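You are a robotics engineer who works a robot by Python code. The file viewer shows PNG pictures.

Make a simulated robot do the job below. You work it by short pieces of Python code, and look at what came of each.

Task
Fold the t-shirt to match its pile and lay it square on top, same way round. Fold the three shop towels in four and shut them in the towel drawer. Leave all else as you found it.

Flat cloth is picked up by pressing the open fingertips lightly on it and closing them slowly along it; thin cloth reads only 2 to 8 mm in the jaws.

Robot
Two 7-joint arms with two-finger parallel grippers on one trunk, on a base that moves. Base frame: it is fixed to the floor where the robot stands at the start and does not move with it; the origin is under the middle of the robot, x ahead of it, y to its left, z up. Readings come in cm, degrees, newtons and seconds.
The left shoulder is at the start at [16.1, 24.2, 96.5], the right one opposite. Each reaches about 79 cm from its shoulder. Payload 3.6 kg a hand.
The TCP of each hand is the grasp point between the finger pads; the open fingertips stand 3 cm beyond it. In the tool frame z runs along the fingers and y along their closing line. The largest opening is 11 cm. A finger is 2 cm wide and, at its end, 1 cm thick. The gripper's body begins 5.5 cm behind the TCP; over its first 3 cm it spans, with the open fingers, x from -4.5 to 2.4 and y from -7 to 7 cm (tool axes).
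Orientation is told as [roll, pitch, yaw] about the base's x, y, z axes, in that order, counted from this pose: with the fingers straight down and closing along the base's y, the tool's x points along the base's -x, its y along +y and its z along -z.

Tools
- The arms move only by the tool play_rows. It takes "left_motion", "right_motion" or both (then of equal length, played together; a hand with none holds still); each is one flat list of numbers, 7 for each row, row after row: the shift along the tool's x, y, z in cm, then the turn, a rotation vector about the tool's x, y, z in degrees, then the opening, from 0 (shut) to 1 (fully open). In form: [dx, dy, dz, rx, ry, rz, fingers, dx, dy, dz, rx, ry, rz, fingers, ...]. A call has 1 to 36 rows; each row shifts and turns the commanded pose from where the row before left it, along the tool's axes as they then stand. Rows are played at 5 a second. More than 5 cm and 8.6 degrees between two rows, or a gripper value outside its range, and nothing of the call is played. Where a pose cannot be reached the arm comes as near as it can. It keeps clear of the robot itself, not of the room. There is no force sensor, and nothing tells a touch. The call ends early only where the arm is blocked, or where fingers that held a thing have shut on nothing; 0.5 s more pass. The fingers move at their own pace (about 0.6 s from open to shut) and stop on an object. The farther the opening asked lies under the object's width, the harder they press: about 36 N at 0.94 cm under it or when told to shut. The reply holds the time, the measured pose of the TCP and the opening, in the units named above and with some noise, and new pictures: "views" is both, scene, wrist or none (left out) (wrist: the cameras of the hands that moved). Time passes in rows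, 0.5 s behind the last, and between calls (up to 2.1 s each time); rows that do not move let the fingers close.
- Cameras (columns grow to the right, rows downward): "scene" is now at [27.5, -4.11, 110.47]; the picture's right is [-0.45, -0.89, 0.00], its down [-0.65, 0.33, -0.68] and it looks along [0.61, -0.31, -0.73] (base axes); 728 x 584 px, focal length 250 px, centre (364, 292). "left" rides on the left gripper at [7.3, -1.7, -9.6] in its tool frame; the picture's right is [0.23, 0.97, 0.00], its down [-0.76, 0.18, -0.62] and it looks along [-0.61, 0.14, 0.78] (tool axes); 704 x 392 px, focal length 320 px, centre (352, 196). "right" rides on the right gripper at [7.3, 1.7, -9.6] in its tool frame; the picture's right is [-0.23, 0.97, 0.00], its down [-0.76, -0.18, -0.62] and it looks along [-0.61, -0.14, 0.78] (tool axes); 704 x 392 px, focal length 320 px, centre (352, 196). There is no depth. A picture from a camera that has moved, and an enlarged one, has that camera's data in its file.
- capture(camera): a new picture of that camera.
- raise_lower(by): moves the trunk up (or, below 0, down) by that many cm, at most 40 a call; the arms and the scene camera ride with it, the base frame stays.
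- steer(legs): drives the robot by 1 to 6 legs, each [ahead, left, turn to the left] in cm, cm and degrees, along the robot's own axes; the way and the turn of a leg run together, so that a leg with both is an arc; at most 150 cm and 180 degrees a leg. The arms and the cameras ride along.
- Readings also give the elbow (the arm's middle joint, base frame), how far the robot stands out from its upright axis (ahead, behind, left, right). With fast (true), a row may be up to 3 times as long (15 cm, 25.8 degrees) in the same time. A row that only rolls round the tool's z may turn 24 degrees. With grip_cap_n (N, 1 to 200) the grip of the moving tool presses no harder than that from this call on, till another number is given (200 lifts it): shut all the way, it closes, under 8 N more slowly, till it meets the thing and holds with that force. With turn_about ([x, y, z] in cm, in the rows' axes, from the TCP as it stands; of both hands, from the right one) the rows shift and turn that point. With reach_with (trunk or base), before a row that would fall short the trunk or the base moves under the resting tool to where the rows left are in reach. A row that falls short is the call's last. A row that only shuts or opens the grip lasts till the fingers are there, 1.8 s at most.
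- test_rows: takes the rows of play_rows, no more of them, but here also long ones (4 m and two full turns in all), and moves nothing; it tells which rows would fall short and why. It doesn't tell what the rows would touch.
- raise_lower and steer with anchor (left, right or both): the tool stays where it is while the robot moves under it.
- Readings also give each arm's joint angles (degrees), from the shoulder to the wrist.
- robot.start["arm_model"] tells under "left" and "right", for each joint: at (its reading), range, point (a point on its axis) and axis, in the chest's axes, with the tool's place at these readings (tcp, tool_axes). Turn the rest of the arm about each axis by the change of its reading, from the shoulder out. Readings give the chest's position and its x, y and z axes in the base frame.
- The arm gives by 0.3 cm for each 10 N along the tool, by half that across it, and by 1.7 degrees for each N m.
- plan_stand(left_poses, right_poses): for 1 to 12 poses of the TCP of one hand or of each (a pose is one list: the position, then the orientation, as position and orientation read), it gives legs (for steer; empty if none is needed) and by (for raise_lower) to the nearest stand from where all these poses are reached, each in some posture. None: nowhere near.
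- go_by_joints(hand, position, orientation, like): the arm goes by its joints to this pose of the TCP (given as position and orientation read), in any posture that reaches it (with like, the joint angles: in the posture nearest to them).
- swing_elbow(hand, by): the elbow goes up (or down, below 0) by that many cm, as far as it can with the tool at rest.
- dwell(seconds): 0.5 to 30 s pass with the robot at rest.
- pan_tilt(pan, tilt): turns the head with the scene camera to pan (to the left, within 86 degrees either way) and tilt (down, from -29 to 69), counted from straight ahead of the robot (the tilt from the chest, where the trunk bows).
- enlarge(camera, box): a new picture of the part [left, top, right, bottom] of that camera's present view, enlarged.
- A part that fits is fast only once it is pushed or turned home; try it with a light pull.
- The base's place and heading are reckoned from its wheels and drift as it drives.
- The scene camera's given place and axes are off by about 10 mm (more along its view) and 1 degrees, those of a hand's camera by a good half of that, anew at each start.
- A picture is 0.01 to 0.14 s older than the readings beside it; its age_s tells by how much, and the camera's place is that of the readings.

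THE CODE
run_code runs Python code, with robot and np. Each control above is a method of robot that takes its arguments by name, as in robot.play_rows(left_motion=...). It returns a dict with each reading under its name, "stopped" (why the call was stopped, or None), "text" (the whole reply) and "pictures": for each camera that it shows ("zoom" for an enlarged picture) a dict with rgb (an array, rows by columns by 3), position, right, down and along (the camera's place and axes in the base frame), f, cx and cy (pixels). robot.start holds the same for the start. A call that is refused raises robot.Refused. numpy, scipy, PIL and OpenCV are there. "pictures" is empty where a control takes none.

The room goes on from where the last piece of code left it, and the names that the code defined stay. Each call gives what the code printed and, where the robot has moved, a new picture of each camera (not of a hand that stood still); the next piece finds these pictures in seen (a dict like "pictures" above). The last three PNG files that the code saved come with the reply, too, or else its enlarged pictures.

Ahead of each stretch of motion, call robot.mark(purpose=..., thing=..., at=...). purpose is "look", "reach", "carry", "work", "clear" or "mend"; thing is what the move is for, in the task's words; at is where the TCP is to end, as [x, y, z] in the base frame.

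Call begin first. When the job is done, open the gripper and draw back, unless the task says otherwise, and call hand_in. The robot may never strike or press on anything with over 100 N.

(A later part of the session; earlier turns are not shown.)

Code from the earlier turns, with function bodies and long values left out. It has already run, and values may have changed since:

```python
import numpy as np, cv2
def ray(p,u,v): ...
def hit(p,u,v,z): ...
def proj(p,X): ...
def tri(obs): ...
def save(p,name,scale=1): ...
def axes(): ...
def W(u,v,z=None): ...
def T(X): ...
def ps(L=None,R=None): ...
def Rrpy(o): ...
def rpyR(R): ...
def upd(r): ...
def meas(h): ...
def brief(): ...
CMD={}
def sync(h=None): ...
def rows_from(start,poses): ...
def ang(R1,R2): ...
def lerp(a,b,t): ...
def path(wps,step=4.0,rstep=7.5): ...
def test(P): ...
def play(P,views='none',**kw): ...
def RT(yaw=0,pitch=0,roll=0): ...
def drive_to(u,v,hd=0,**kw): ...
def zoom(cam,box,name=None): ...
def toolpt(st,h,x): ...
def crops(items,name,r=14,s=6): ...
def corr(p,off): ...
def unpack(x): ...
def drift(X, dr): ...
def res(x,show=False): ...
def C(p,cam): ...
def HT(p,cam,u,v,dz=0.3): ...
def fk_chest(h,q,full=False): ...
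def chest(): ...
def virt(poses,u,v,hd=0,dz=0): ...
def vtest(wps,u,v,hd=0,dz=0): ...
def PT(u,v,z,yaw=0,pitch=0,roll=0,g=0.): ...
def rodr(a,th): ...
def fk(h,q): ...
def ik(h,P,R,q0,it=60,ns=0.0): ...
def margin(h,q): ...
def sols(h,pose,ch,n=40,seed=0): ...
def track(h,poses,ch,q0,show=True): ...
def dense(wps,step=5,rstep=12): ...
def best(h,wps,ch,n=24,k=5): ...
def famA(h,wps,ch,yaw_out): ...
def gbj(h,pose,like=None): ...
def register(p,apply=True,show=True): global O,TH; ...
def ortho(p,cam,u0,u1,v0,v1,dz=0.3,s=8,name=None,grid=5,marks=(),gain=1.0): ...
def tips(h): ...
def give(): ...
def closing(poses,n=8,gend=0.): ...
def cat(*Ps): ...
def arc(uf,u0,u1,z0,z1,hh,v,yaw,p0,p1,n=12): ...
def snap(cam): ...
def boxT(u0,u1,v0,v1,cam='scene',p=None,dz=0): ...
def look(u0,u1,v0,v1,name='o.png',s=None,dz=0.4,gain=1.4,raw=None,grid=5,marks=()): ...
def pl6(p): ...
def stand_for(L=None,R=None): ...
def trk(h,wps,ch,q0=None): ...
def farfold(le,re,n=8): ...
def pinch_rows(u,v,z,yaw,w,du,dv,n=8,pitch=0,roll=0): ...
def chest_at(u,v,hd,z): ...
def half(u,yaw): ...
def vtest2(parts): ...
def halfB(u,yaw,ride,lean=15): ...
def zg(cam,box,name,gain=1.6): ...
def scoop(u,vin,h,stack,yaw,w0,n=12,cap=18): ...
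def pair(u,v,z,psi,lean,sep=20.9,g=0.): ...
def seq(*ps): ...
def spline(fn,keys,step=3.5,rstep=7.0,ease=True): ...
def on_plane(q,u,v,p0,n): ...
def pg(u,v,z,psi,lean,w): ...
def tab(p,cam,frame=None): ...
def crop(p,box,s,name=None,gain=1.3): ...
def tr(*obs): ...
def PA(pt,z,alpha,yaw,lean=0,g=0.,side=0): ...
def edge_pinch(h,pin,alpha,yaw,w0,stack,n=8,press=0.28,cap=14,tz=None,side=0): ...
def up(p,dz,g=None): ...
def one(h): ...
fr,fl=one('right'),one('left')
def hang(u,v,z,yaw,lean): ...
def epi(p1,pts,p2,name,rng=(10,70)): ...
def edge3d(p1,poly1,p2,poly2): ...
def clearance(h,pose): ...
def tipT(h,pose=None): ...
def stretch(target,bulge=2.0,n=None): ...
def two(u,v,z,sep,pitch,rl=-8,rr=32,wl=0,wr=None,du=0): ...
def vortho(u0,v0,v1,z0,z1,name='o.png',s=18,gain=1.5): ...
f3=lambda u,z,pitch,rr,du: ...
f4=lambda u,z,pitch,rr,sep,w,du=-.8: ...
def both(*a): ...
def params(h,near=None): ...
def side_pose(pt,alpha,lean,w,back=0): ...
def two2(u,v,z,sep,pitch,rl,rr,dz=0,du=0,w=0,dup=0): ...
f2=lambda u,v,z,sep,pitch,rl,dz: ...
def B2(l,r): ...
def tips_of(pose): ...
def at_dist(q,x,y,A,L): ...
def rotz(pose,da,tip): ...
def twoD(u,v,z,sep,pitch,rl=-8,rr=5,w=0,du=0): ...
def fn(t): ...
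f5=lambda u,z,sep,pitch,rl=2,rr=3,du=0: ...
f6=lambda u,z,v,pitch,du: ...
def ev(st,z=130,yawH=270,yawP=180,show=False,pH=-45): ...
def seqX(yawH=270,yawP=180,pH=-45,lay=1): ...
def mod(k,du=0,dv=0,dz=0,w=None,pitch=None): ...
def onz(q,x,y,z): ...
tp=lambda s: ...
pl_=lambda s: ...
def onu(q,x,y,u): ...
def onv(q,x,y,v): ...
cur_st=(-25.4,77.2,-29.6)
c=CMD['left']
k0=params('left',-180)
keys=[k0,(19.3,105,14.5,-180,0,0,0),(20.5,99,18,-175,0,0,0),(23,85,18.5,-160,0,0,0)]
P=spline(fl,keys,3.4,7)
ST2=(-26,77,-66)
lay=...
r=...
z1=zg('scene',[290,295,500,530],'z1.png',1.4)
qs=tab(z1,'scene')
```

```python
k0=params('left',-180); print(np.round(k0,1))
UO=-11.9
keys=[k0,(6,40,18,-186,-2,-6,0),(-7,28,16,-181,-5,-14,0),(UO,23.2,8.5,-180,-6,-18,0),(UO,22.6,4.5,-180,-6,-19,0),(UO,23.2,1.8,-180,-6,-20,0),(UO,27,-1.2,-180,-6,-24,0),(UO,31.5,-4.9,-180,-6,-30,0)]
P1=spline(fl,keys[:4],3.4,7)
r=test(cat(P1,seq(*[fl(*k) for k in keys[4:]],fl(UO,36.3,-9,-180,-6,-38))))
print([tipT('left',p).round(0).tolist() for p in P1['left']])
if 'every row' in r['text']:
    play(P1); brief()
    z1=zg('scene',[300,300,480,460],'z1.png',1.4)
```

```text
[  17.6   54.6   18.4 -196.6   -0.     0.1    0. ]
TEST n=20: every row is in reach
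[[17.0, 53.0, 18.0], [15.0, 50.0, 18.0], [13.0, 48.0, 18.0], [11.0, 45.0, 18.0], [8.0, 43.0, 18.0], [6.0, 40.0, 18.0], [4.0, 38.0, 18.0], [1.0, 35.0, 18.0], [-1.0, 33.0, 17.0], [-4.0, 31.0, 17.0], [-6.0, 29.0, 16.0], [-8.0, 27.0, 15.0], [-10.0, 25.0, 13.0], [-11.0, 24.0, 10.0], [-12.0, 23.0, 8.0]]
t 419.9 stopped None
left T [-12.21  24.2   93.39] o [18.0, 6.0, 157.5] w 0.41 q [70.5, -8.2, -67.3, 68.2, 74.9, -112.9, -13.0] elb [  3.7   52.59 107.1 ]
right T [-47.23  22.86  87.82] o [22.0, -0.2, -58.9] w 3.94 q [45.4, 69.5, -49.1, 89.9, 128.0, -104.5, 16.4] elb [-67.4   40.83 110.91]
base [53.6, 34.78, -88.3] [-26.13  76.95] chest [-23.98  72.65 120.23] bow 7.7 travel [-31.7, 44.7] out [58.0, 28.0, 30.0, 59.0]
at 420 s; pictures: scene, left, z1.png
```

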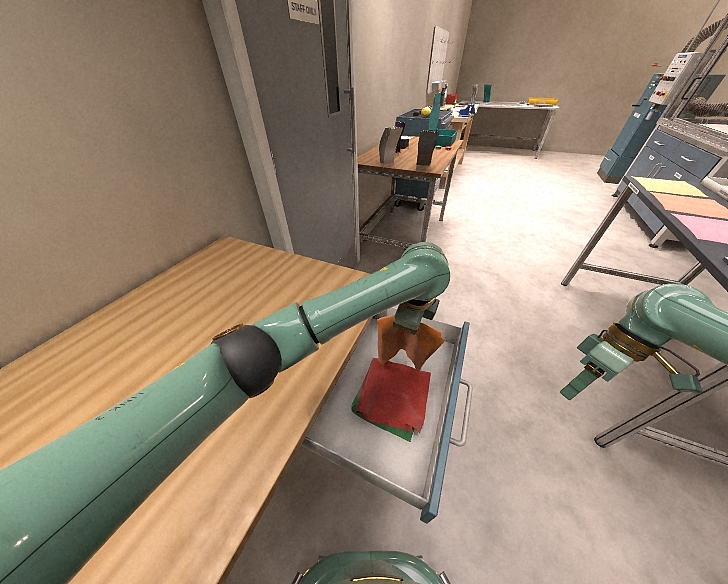

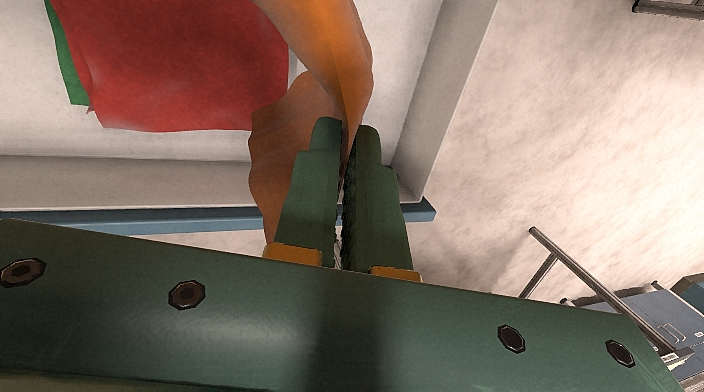

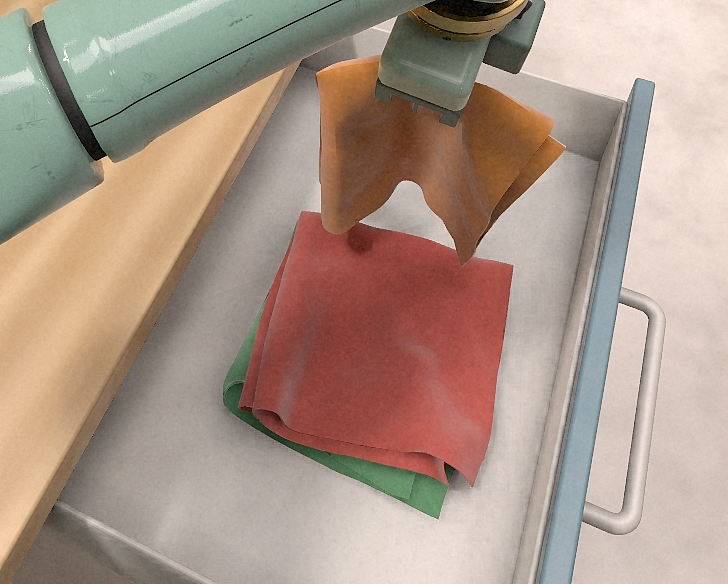

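```python
qs=tab(z1,'scene'); A0=tipT('left')
for x,y in((466,263),(338,234),(322,215),(405,182),(554,120),(318,73)):
    d_=ray(qs,x,y); ts=np.arange(40,90,.05); X=qs['position']+ts[:,None]*d_; dist=np.linalg.norm(X-A0,axis=1); i0=dist.argmin()
    print((x,y),[X[i0+np.abs(dist[i0:]-L).argmin()].round(1).tolist() for L in(8.5,13,15)])
z2=zg('left',[200,0,420,240],'z2.png',1.4)
```

```text
(466, 263) [[-17.3, 31.9, 3.0], [-17.2, 28.9, -1.9], [-17.1, 27.0, -5.0]]
(338, 234) [[-9.5, 33.2, 3.0], [-8.6, 30.3, -1.9], [-8.0, 28.4, -5.0]]
(322, 215) [[-8.2, 32.6, 3.5], [-7.1, 29.3, -1.9], [-6.4, 27.5, -4.8]]
(405, 182) [[-11.8, 26.1, 0.5], [-11.2, 22.6, -4.5], [-10.9, 21.3, -6.4]]
(554, 120) [[-20.0, 21.8, 6.3], [-20.1, 16.9, 0.7], [-20.2, 15.2, -1.1]]
(318, 73) [[-4.1, 23.0, 5.1], [-2.7, 19.1, 0.3], [-2.1, 17.6, -1.4]]
at 421 s; pictures: z2.png
```

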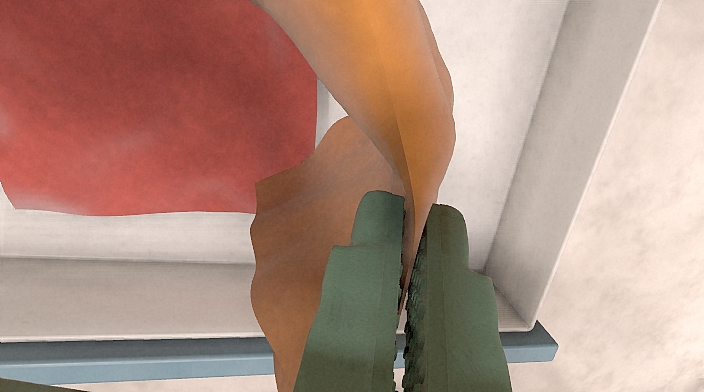

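```python
k0=params('left',-180)
keys=[k0,(UO,20.8,4.8,-180,-6,-21,0),(UO,20.6,1.9,-180,-6,-22,0),(UO,24,0.6,-180,-6,-23,0),(UO,28,-1.2,-180,-6,-25,0),(UO,31.5,-4.2,-180,-6,-29,0)]
P=spline(fl,keys,2.2,6)
r=test(P)
if 'every row' in r['text']:
    play(P); give()
    z1=zg('scene',[320,320,480,460],'z1.png',1.4)
    z2=zg('left',[150,0,650,280],'z2.png',1.3)
```

```text
TEST n=11: every row is in reach
give {'left': [0.06, 0.19, 0.03], 'right': [-0.02, -0.06, -0.02]} tips z {'left': -4.17, 'right': 3.04} w 0.38 3.94
at 424 s; pictures: scene, left, z1.png, z2.png
```

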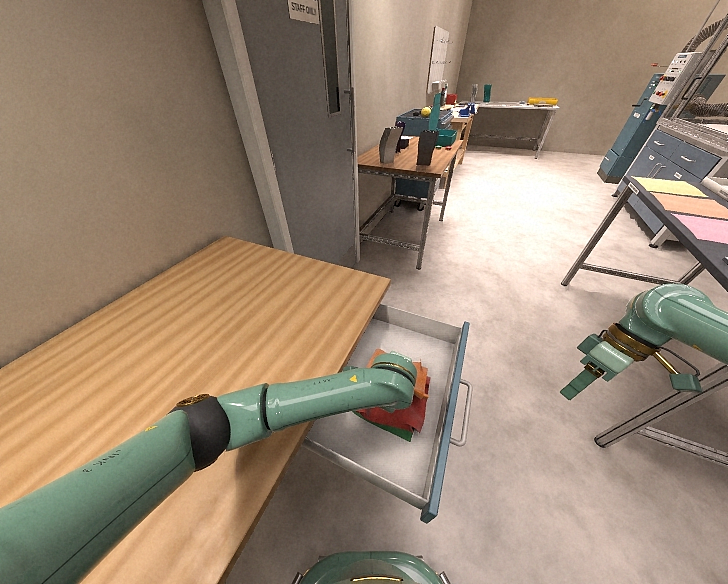

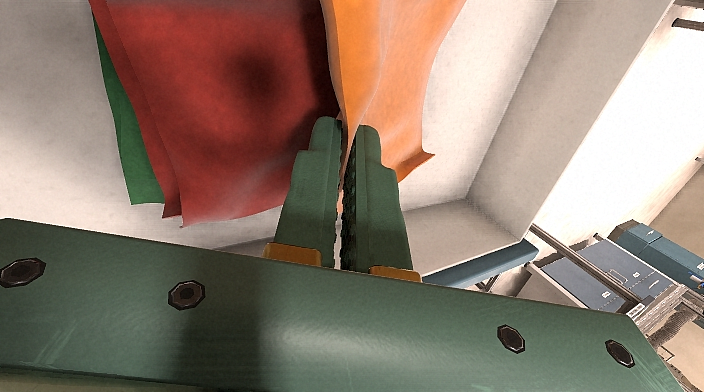

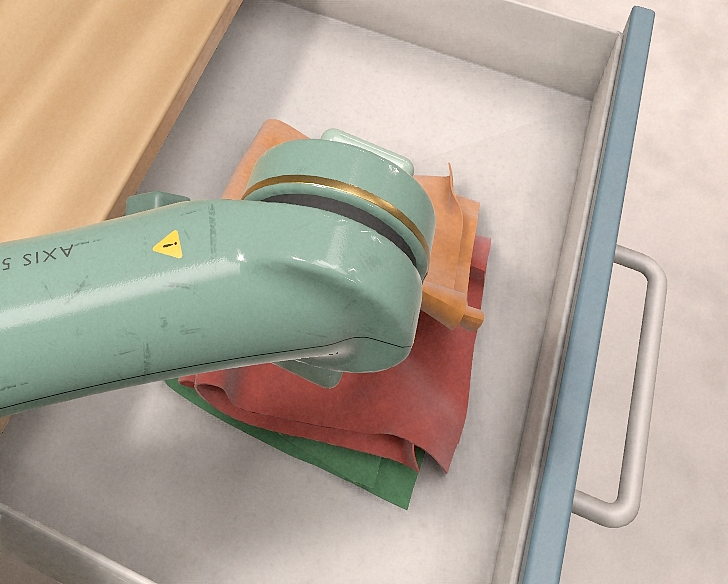

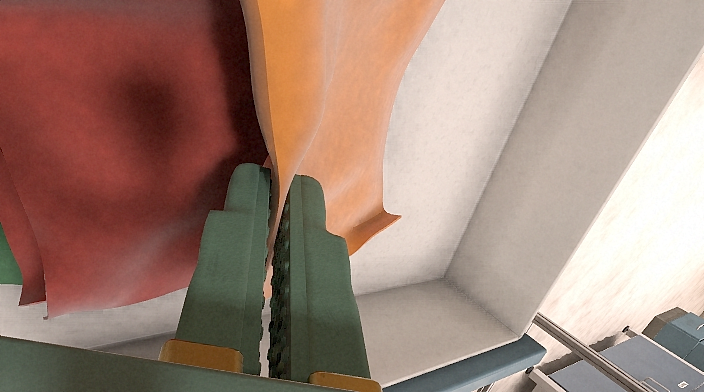

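```python
k0=params('left',-180)
keys=[k0,(UO,34.3,-7.0,-180,-6,-34,0),(UO,36.4,-8.9,-180,-6,-39,0)]
P=spline(fl,keys,1.6,5)
r=test(P)
if 'every row' in r['text']:
    play(P); give(); brief()
    z1=zg('scene',[320,320,480,460],'z1.png',1.4)
```

```text
TEST n=6: every row is in reach
give {'left': [0.06, 0.13, 0.02], 'right': [-0.02, -0.06, -0.02]} tips z {'left': -8.88, 'right': 3.04} w 0.38 3.94
t 425.6 stopped None
left T [-12.14  38.43  75.44] o [38.8, 6.2, 157.4] w 0.38 q [43.9, 13.3, -88.8, 96.4, 23.8, -86.3, 1.3] elb [10.4  65.76 94.99]
right T [-47.23  22.86  87.82] o [22.0, -0.2, -58.9] w 3.94 q [45.4, 69.5, -49.1, 89.9, 128.0, -104.5, 16.4] elb [-67.4   40.83 110.91]
base [53.6, 34.78, -88.3] [-26.13  76.95] chest [-23.99  72.65 120.23] bow 7.7 travel [-31.7, 44.7] out [50.0, 28.0, 34.0, 59.0]
at 426 s; pictures: scene, left, z1.png
```

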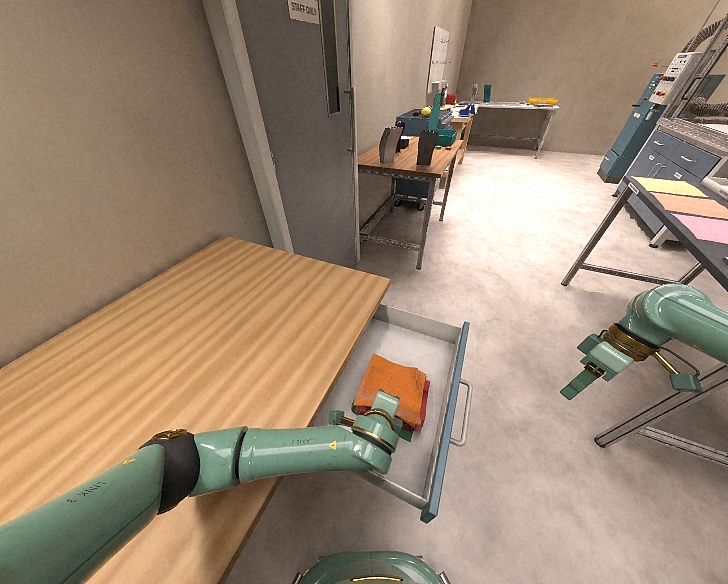

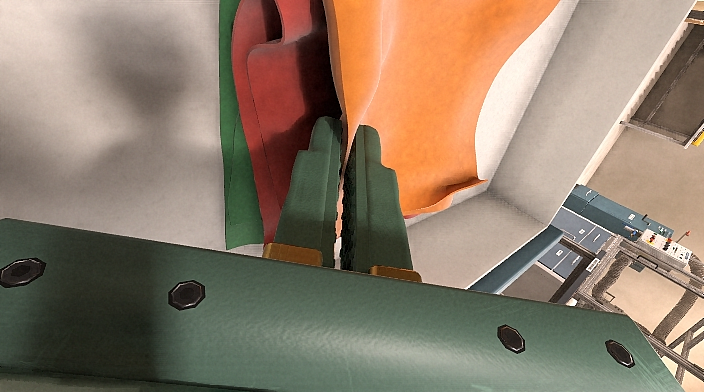

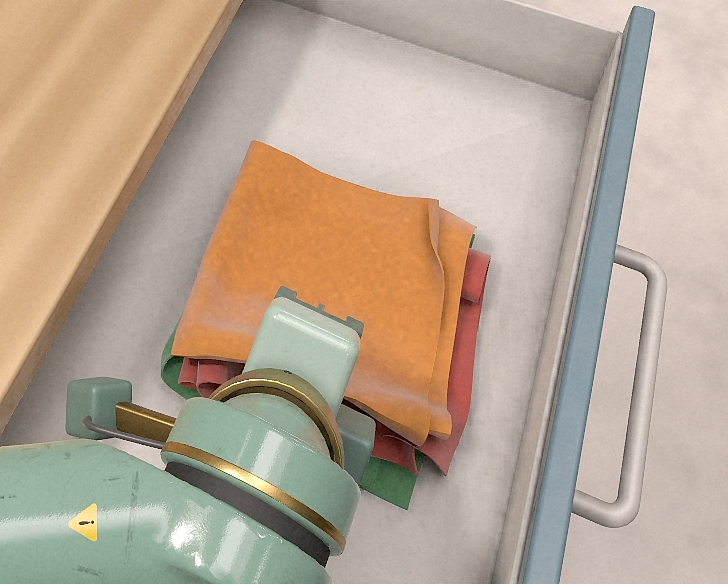

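```python
z2=zg('scene',[395,358,455,406],'z2.png',1.7)
ortho(z1,'scene',-27,3,8,54,dz=-11.3,s=21,name='o.png',gain=1.4);
z3=zg('right',[470,100,650,260],'z3.png',1.5)
```

```text
at 426 s; pictures: z2.png, o.png, z3.png
```

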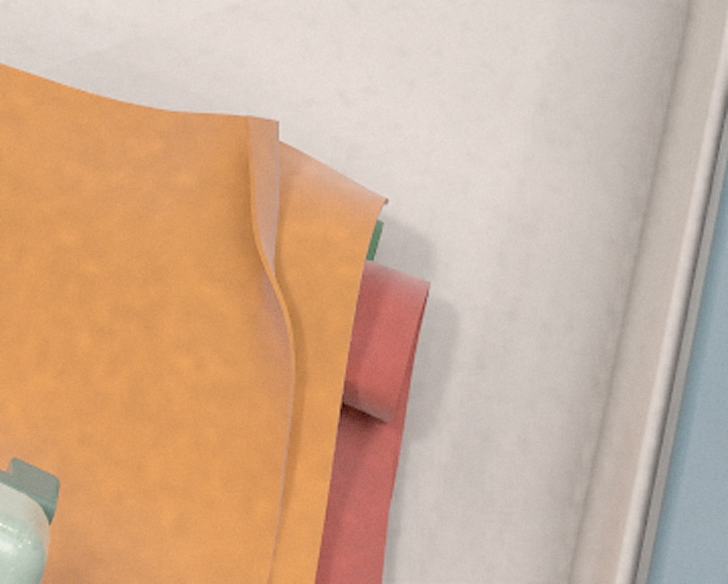

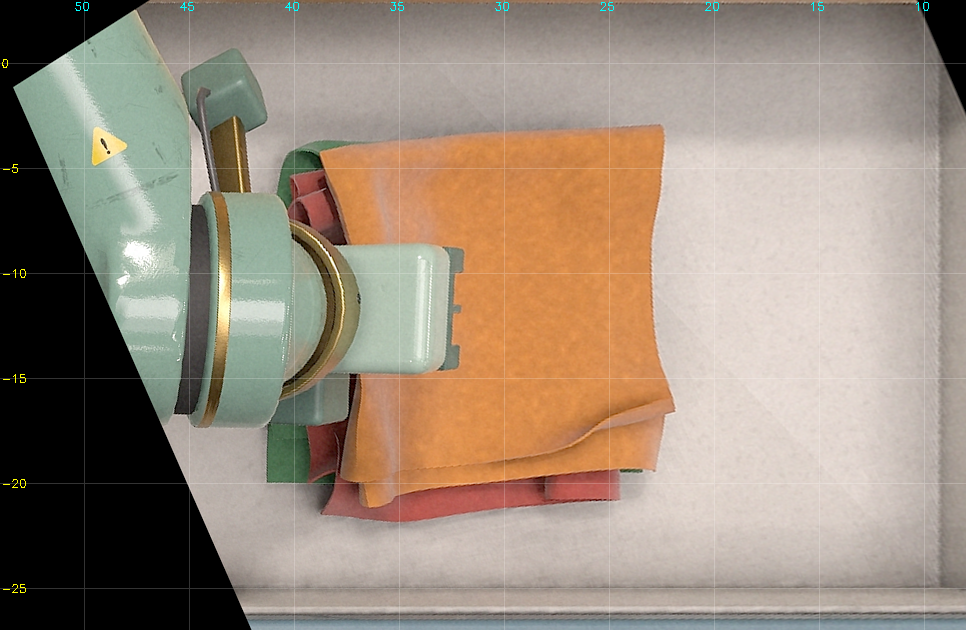

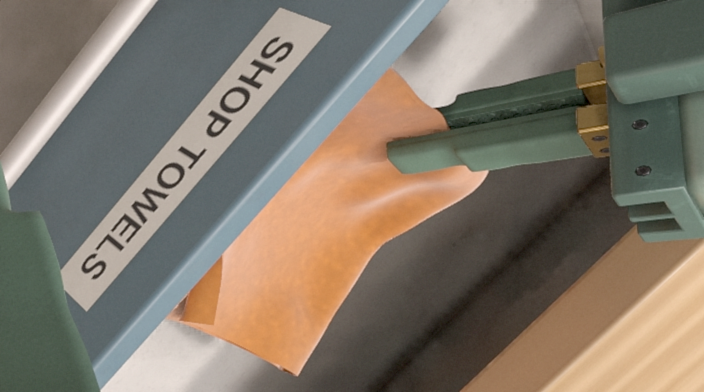

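```python
k0=params('left',-180)
keys=[k0,(UO,34.0,-6.2,-180,-6,-34,0),(UO,31.5,-2.5,-180,-6,-27,0),(UO,30.5,2,-180,-6,-20,0),(UO,31.5,6.5,-180,-6,-14,0)]
P=spline(fl,keys,2.4,6)
r=test(P)
if 'every row' in r['text']:
    robot.mark(purpose='mend',thing='red shop towel',at=[float(x) for x in P['left'][-1][0]])
    play(P); give()
    z1=zg('scene',[320,320,480,460],'z1.png',1.4)
    z2=zg('left',[130,0,630,280],'z2.png',1.3)
    z3=zg('right',[470,60,690,260],'z3.png',1.5)
```

```text
TEST n=9: every row is in reach
give {'left': [0.02, 0.09, 0.03], 'right': [-0.02, -0.06, -0.03]} tips z {'left': 6.53, 'right': 3.03} w 0.38 3.94
at 429 s; pictures: scene, left, z1.png, z2.png, z3.png
```

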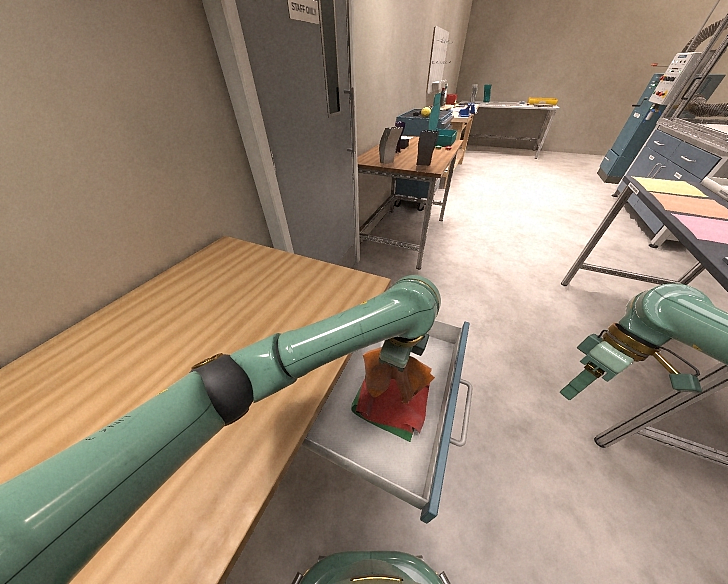

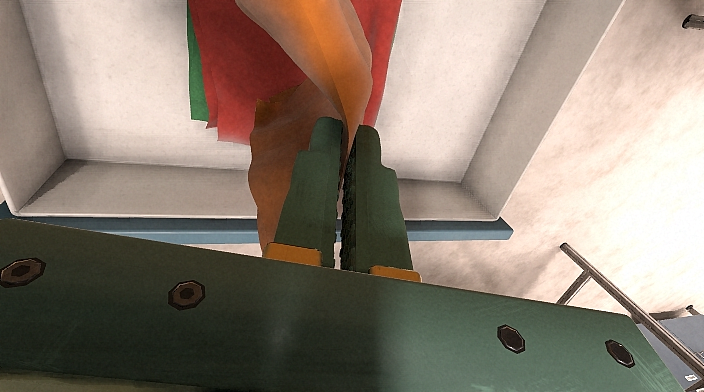

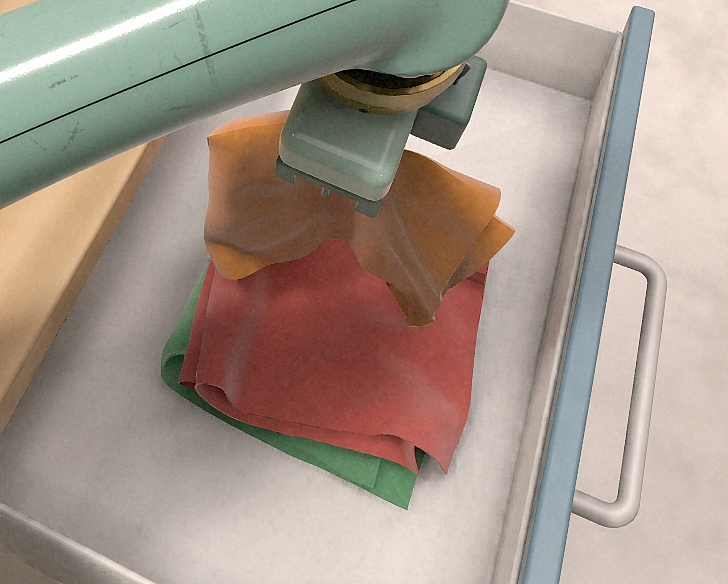

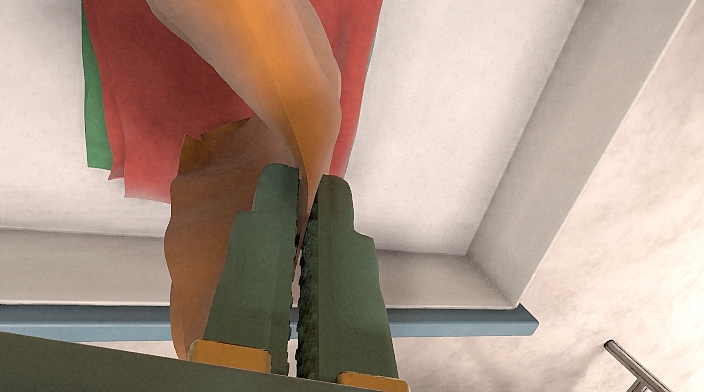

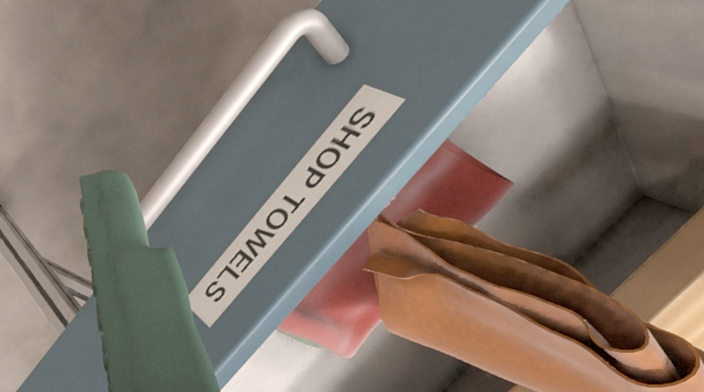

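```python
k0=params('left',-180)
keys=[k0,(-10.5,33,13.5,-180,-4,-9,0),(-5,35,17.5,-180,-2,-4,0),(5,38,18,-180,0,0,0)]
P=spline(fl,keys,3.2,6)
r=test(P)
if 'every row' in r['text']:
    robot.mark(purpose='mend',thing='red shop towel',at=[float(x) for x in P['left'][-1][0]])
    play(P); give()
    z1=zg('scene',[335,340,455,450],'z1.png',1.5)
    ortho(z1,'scene',-27,3,8,54,dz=-11.5,s=21,name='o.png',gain=1.4);
    z2=zg('left',[330,130,630,300],'z2.png',1.3)
```

```text
TEST n=9: every row is in reach
give {'left': [0.07, 0.11, 0.04], 'right': [-0.02, -0.05, 0.0]} tips z {'left': 18.04, 'right': 3.06} w 0.38 3.94
at 434 s; pictures: scene, left, z1.png, o.png, z2.png
```

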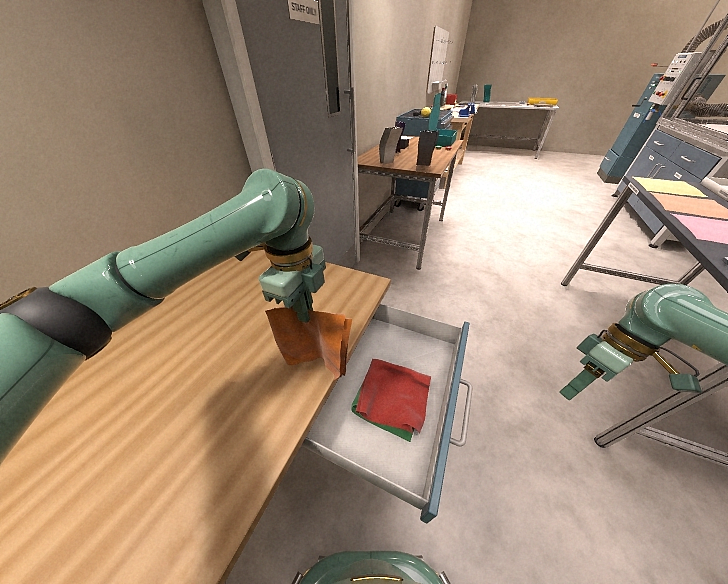

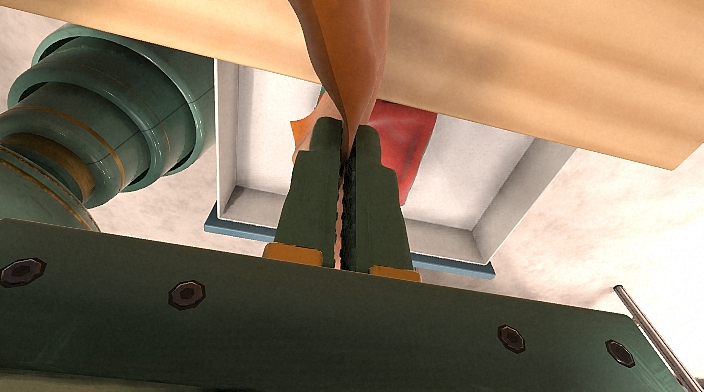

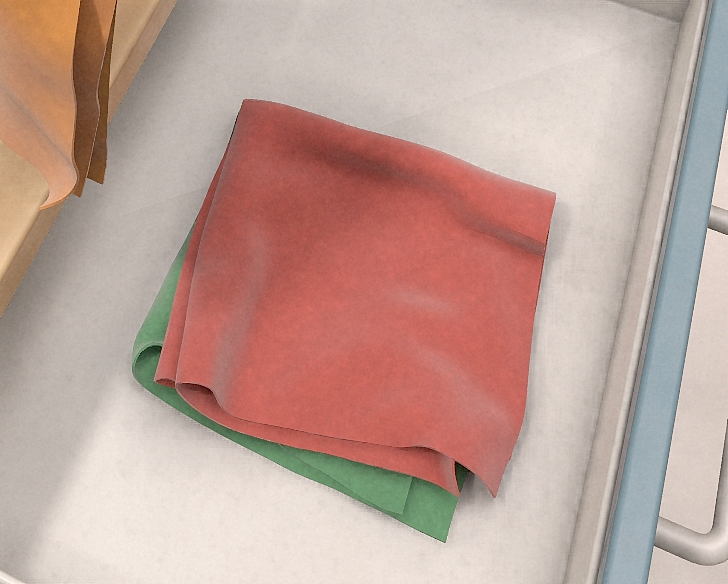

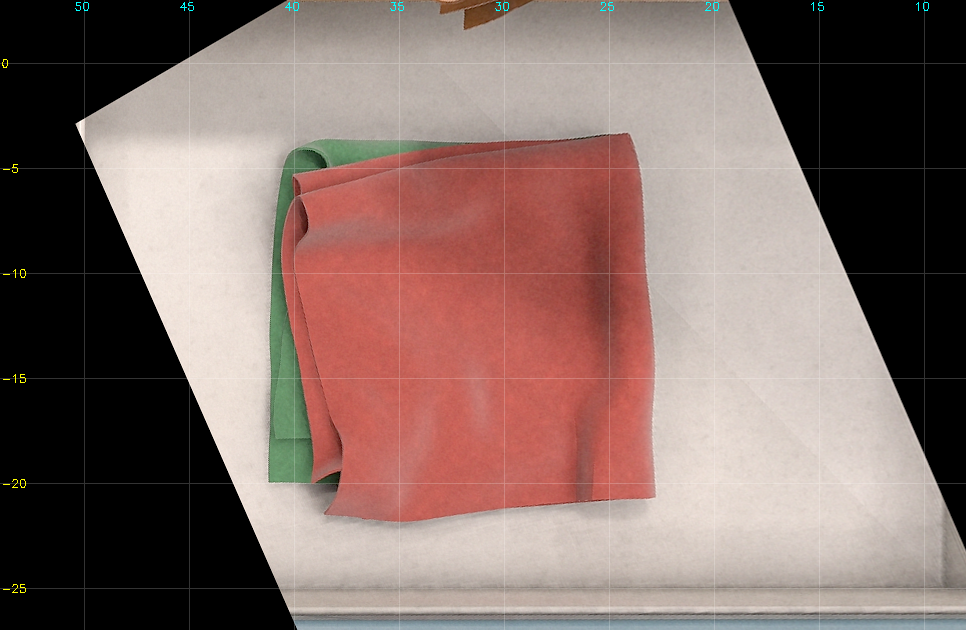

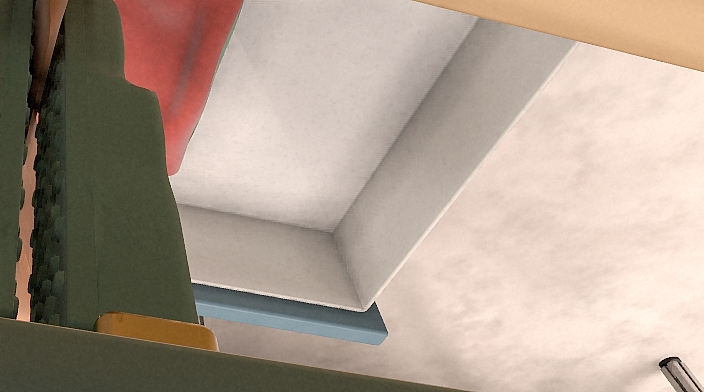

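```python
z1=zg('scene',[245,280,370,390],'z1.png',1.5)
z2=zg('left',[230,0,450,200],'z2.png',1.3)
z3=zg('right',[380,150,704,392],'z3.png',1.5)
```

```text
at 435 s; pictures: z1.png, z2.png, z3.png
```

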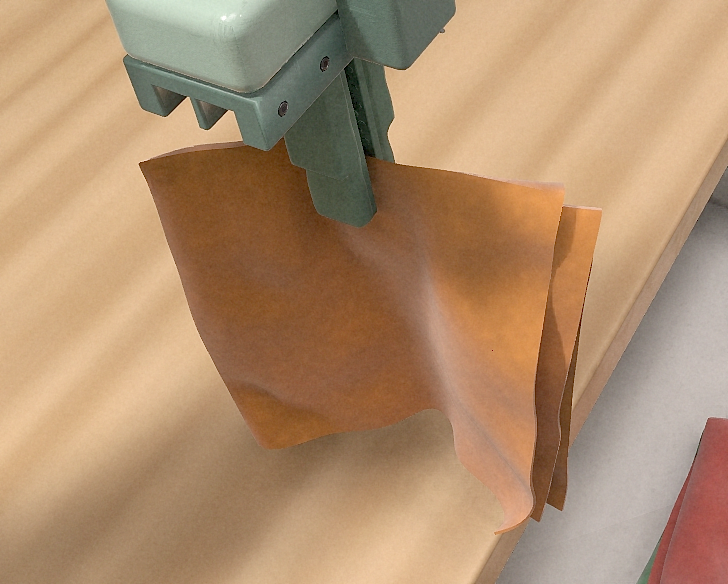

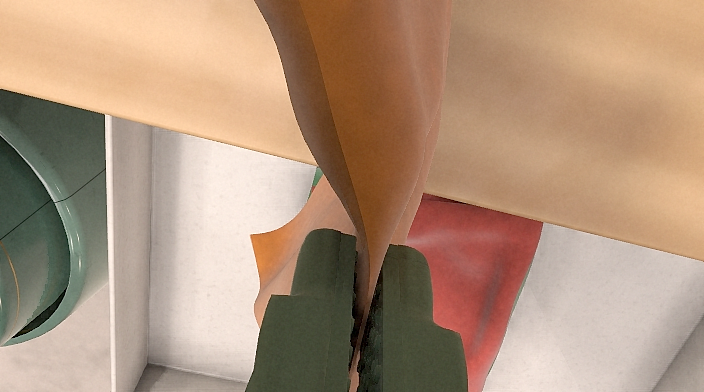

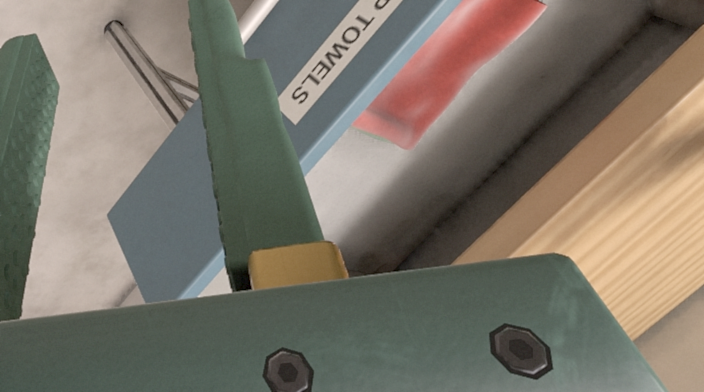

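```python
k0=params('left',-180)
keys=[k0,(-5,32,17.5,-180,-3,-3,0),(-10.8,27.3,12.5,-180,-6,-6,0),(UO,26,6,-180,-6,-7,0),(UO,26.2,2.3,-180,-6,-9,0),(UO,29,0.2,-180,-6,-14,0),(UO,33,-3.6,-180,-6,-22,0)]
P=spline(fl,keys,2.6,6)
r=test(cat(P,seq(fl(UO,36.3,-6.8,-180,-6,-28),fl(UO,38.4,-8.6,-180,-6,-32))))
if 'every row' in r['text']:
    robot.mark(purpose='mend',thing='orange shop towel',at=[float(x) for x in PT(UO,38.4,-8.6,-180,-6,-32)[0]])
    play(P); give()
    z1=zg('scene',[335,330,465,450],'z1.png',1.5)
    p=snap('left'); ortho(p,'left',-27,3,8,54,dz=-11,s=21,name='o.png',gain=1.2);
    z3=zg('right',[470,60,690,260],'z3.png',1.5)
```

```text
TEST n=19: every row is in reach
give {'left': [0.01, 0.09, -0.06], 'right': [-0.01, -0.05, -0.02]} tips z {'left': -3.66, 'right': 3.04} w 0.38 3.94
at 440 s; pictures: scene, left, z1.png, o.png, z3.png
```

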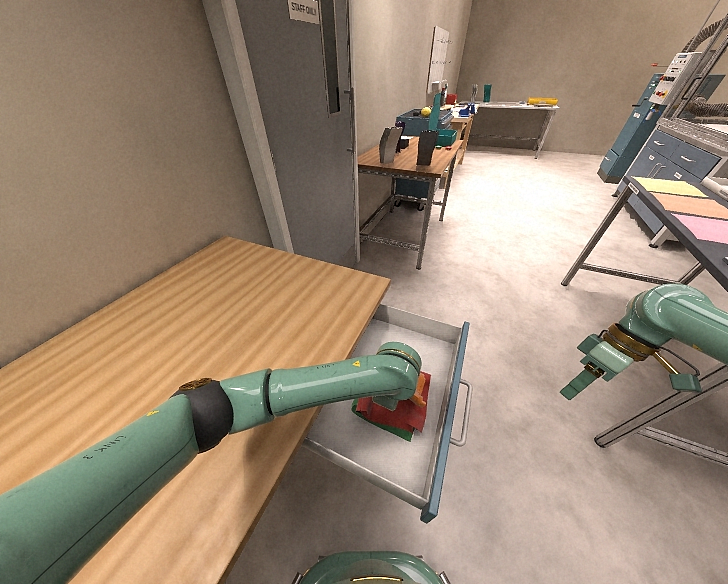

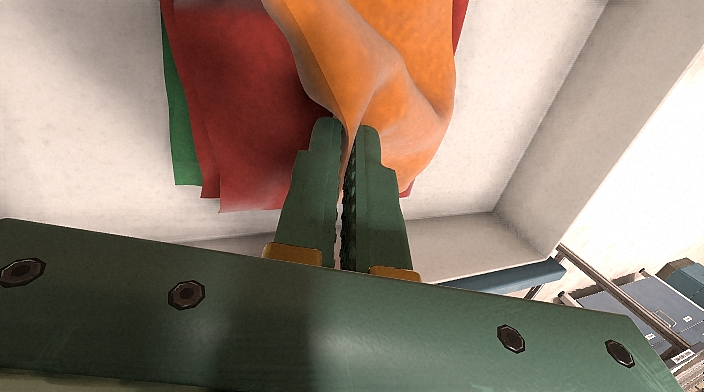

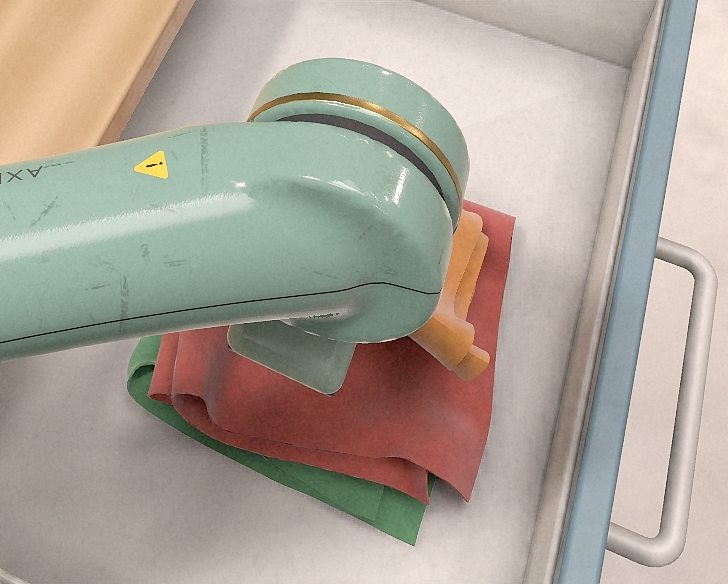

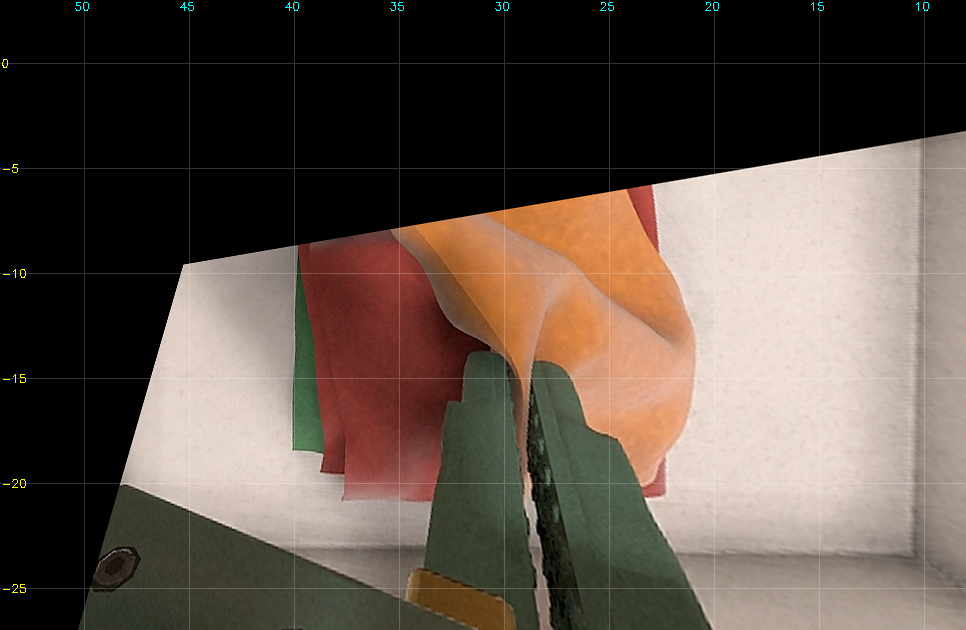

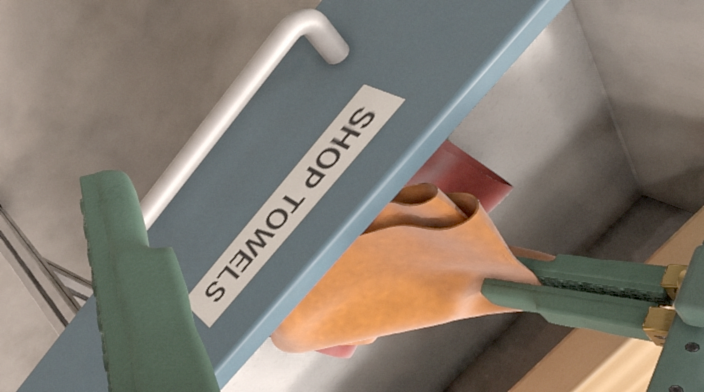

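```python
k0=params('left',-180)
keys=[k0,(UO,36,-5.0,-180,-6,-26,0),(UO,38.6,-6.6,-180,-6,-30,0)]
P=spline(fl,keys,1.5,5)
r=test(P)
if 'every row' in r['text']:
    play(P); give()
    z1=zg('scene',[335,330,465,450],'z1.png',1.5)
    p=snap('left'); ortho(p,'left',-27,3,8,54,dz=-11,s=21,name='o.png',gain=1.2);
    z3=zg('right',[470,60,690,260],'z3.png',1.5)
```

```text
TEST n=6: every row is in reach
give {'left': [0.02, 0.16, -0.0], 'right': [-0.02, -0.05, -0.02]} tips z {'left': -6.61, 'right': 3.04} w 0.38 3.94
at 441 s; pictures: scene, left, z1.png, o.png, z3.png
```

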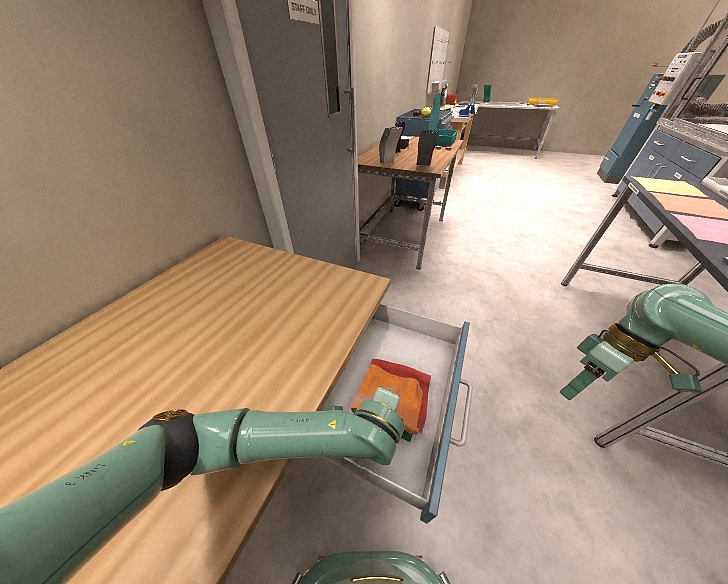

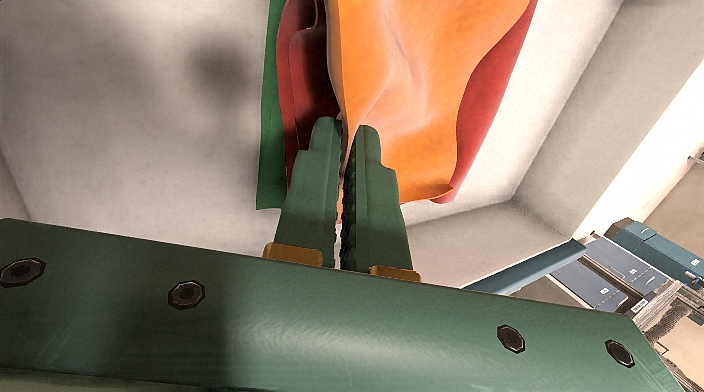

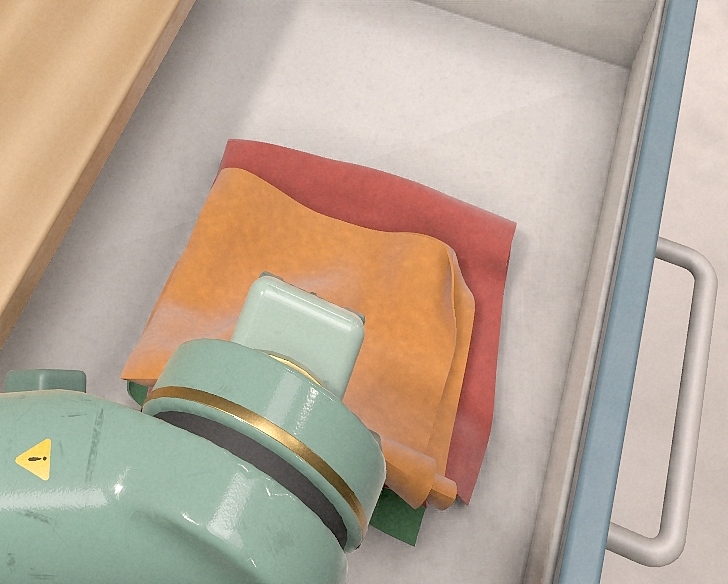

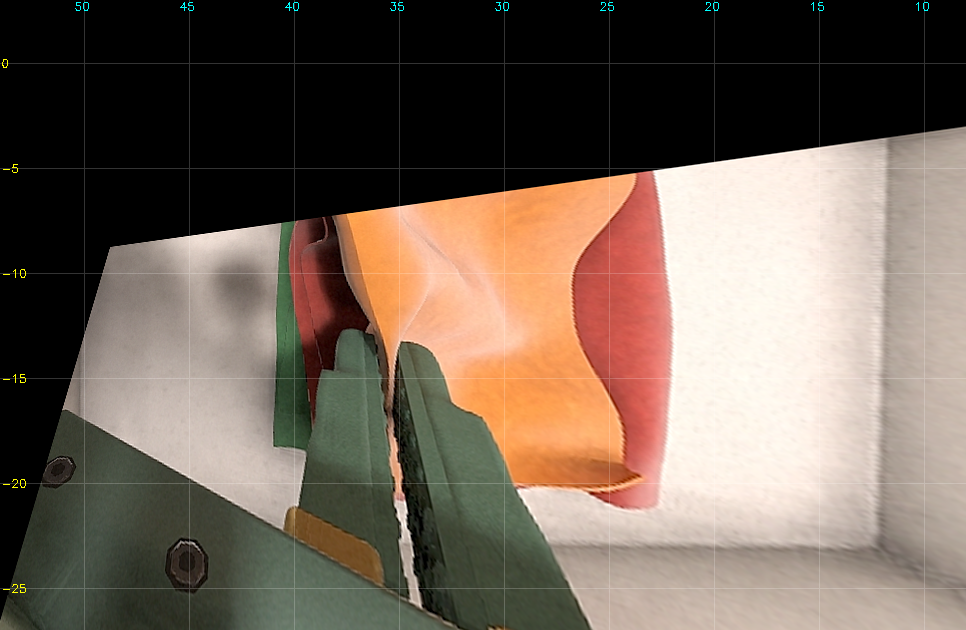

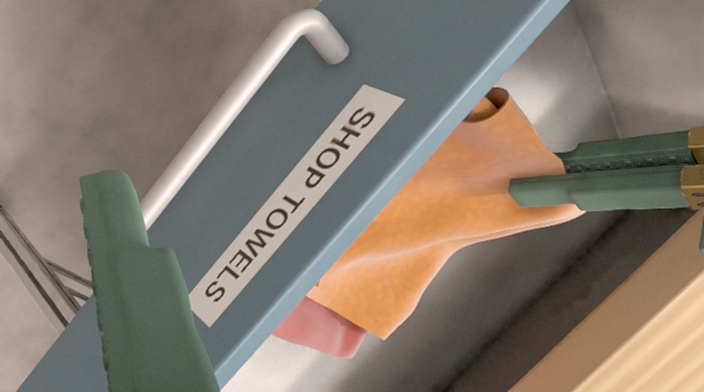

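```python
z1=zg('scene',[390,362,445,406],'z1.png',1.7)
z2=zg('left',[380,90,520,220],'z2.png',1.2)
```

```text
at 441 s; pictures: z1.png, z2.png
```

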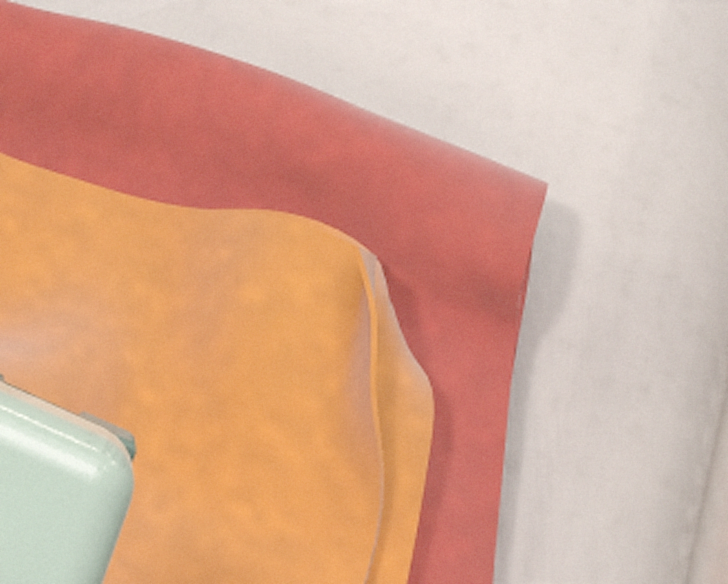

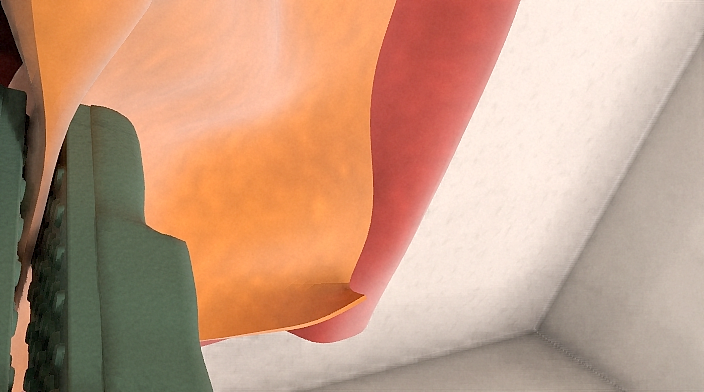

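```python
k0=params('left',-180)
keys=[k0,(UO,41.4,-6.6,-180,-6,-28,0)]
P=path({'left':[fl(*keys[1])['left']]},0.9)
r=test(P)
if 'every row' in r['text']:
    play(P); give()
    z1=zg('scene',[345,345,455,435],'z1.png',1.5)
    z2=zg('left',[250,0,600,260],'z2.png',1.2)
```

```text
TEST n=4: every row is in reach
give {'left': [0.03, 0.14, -0.02], 'right': [-0.01, -0.05, -0.02]} tips z {'left': -6.62, 'right': 3.04} w 0.38 3.94
at 443 s; pictures: scene, left, z1.png, z2.png
```

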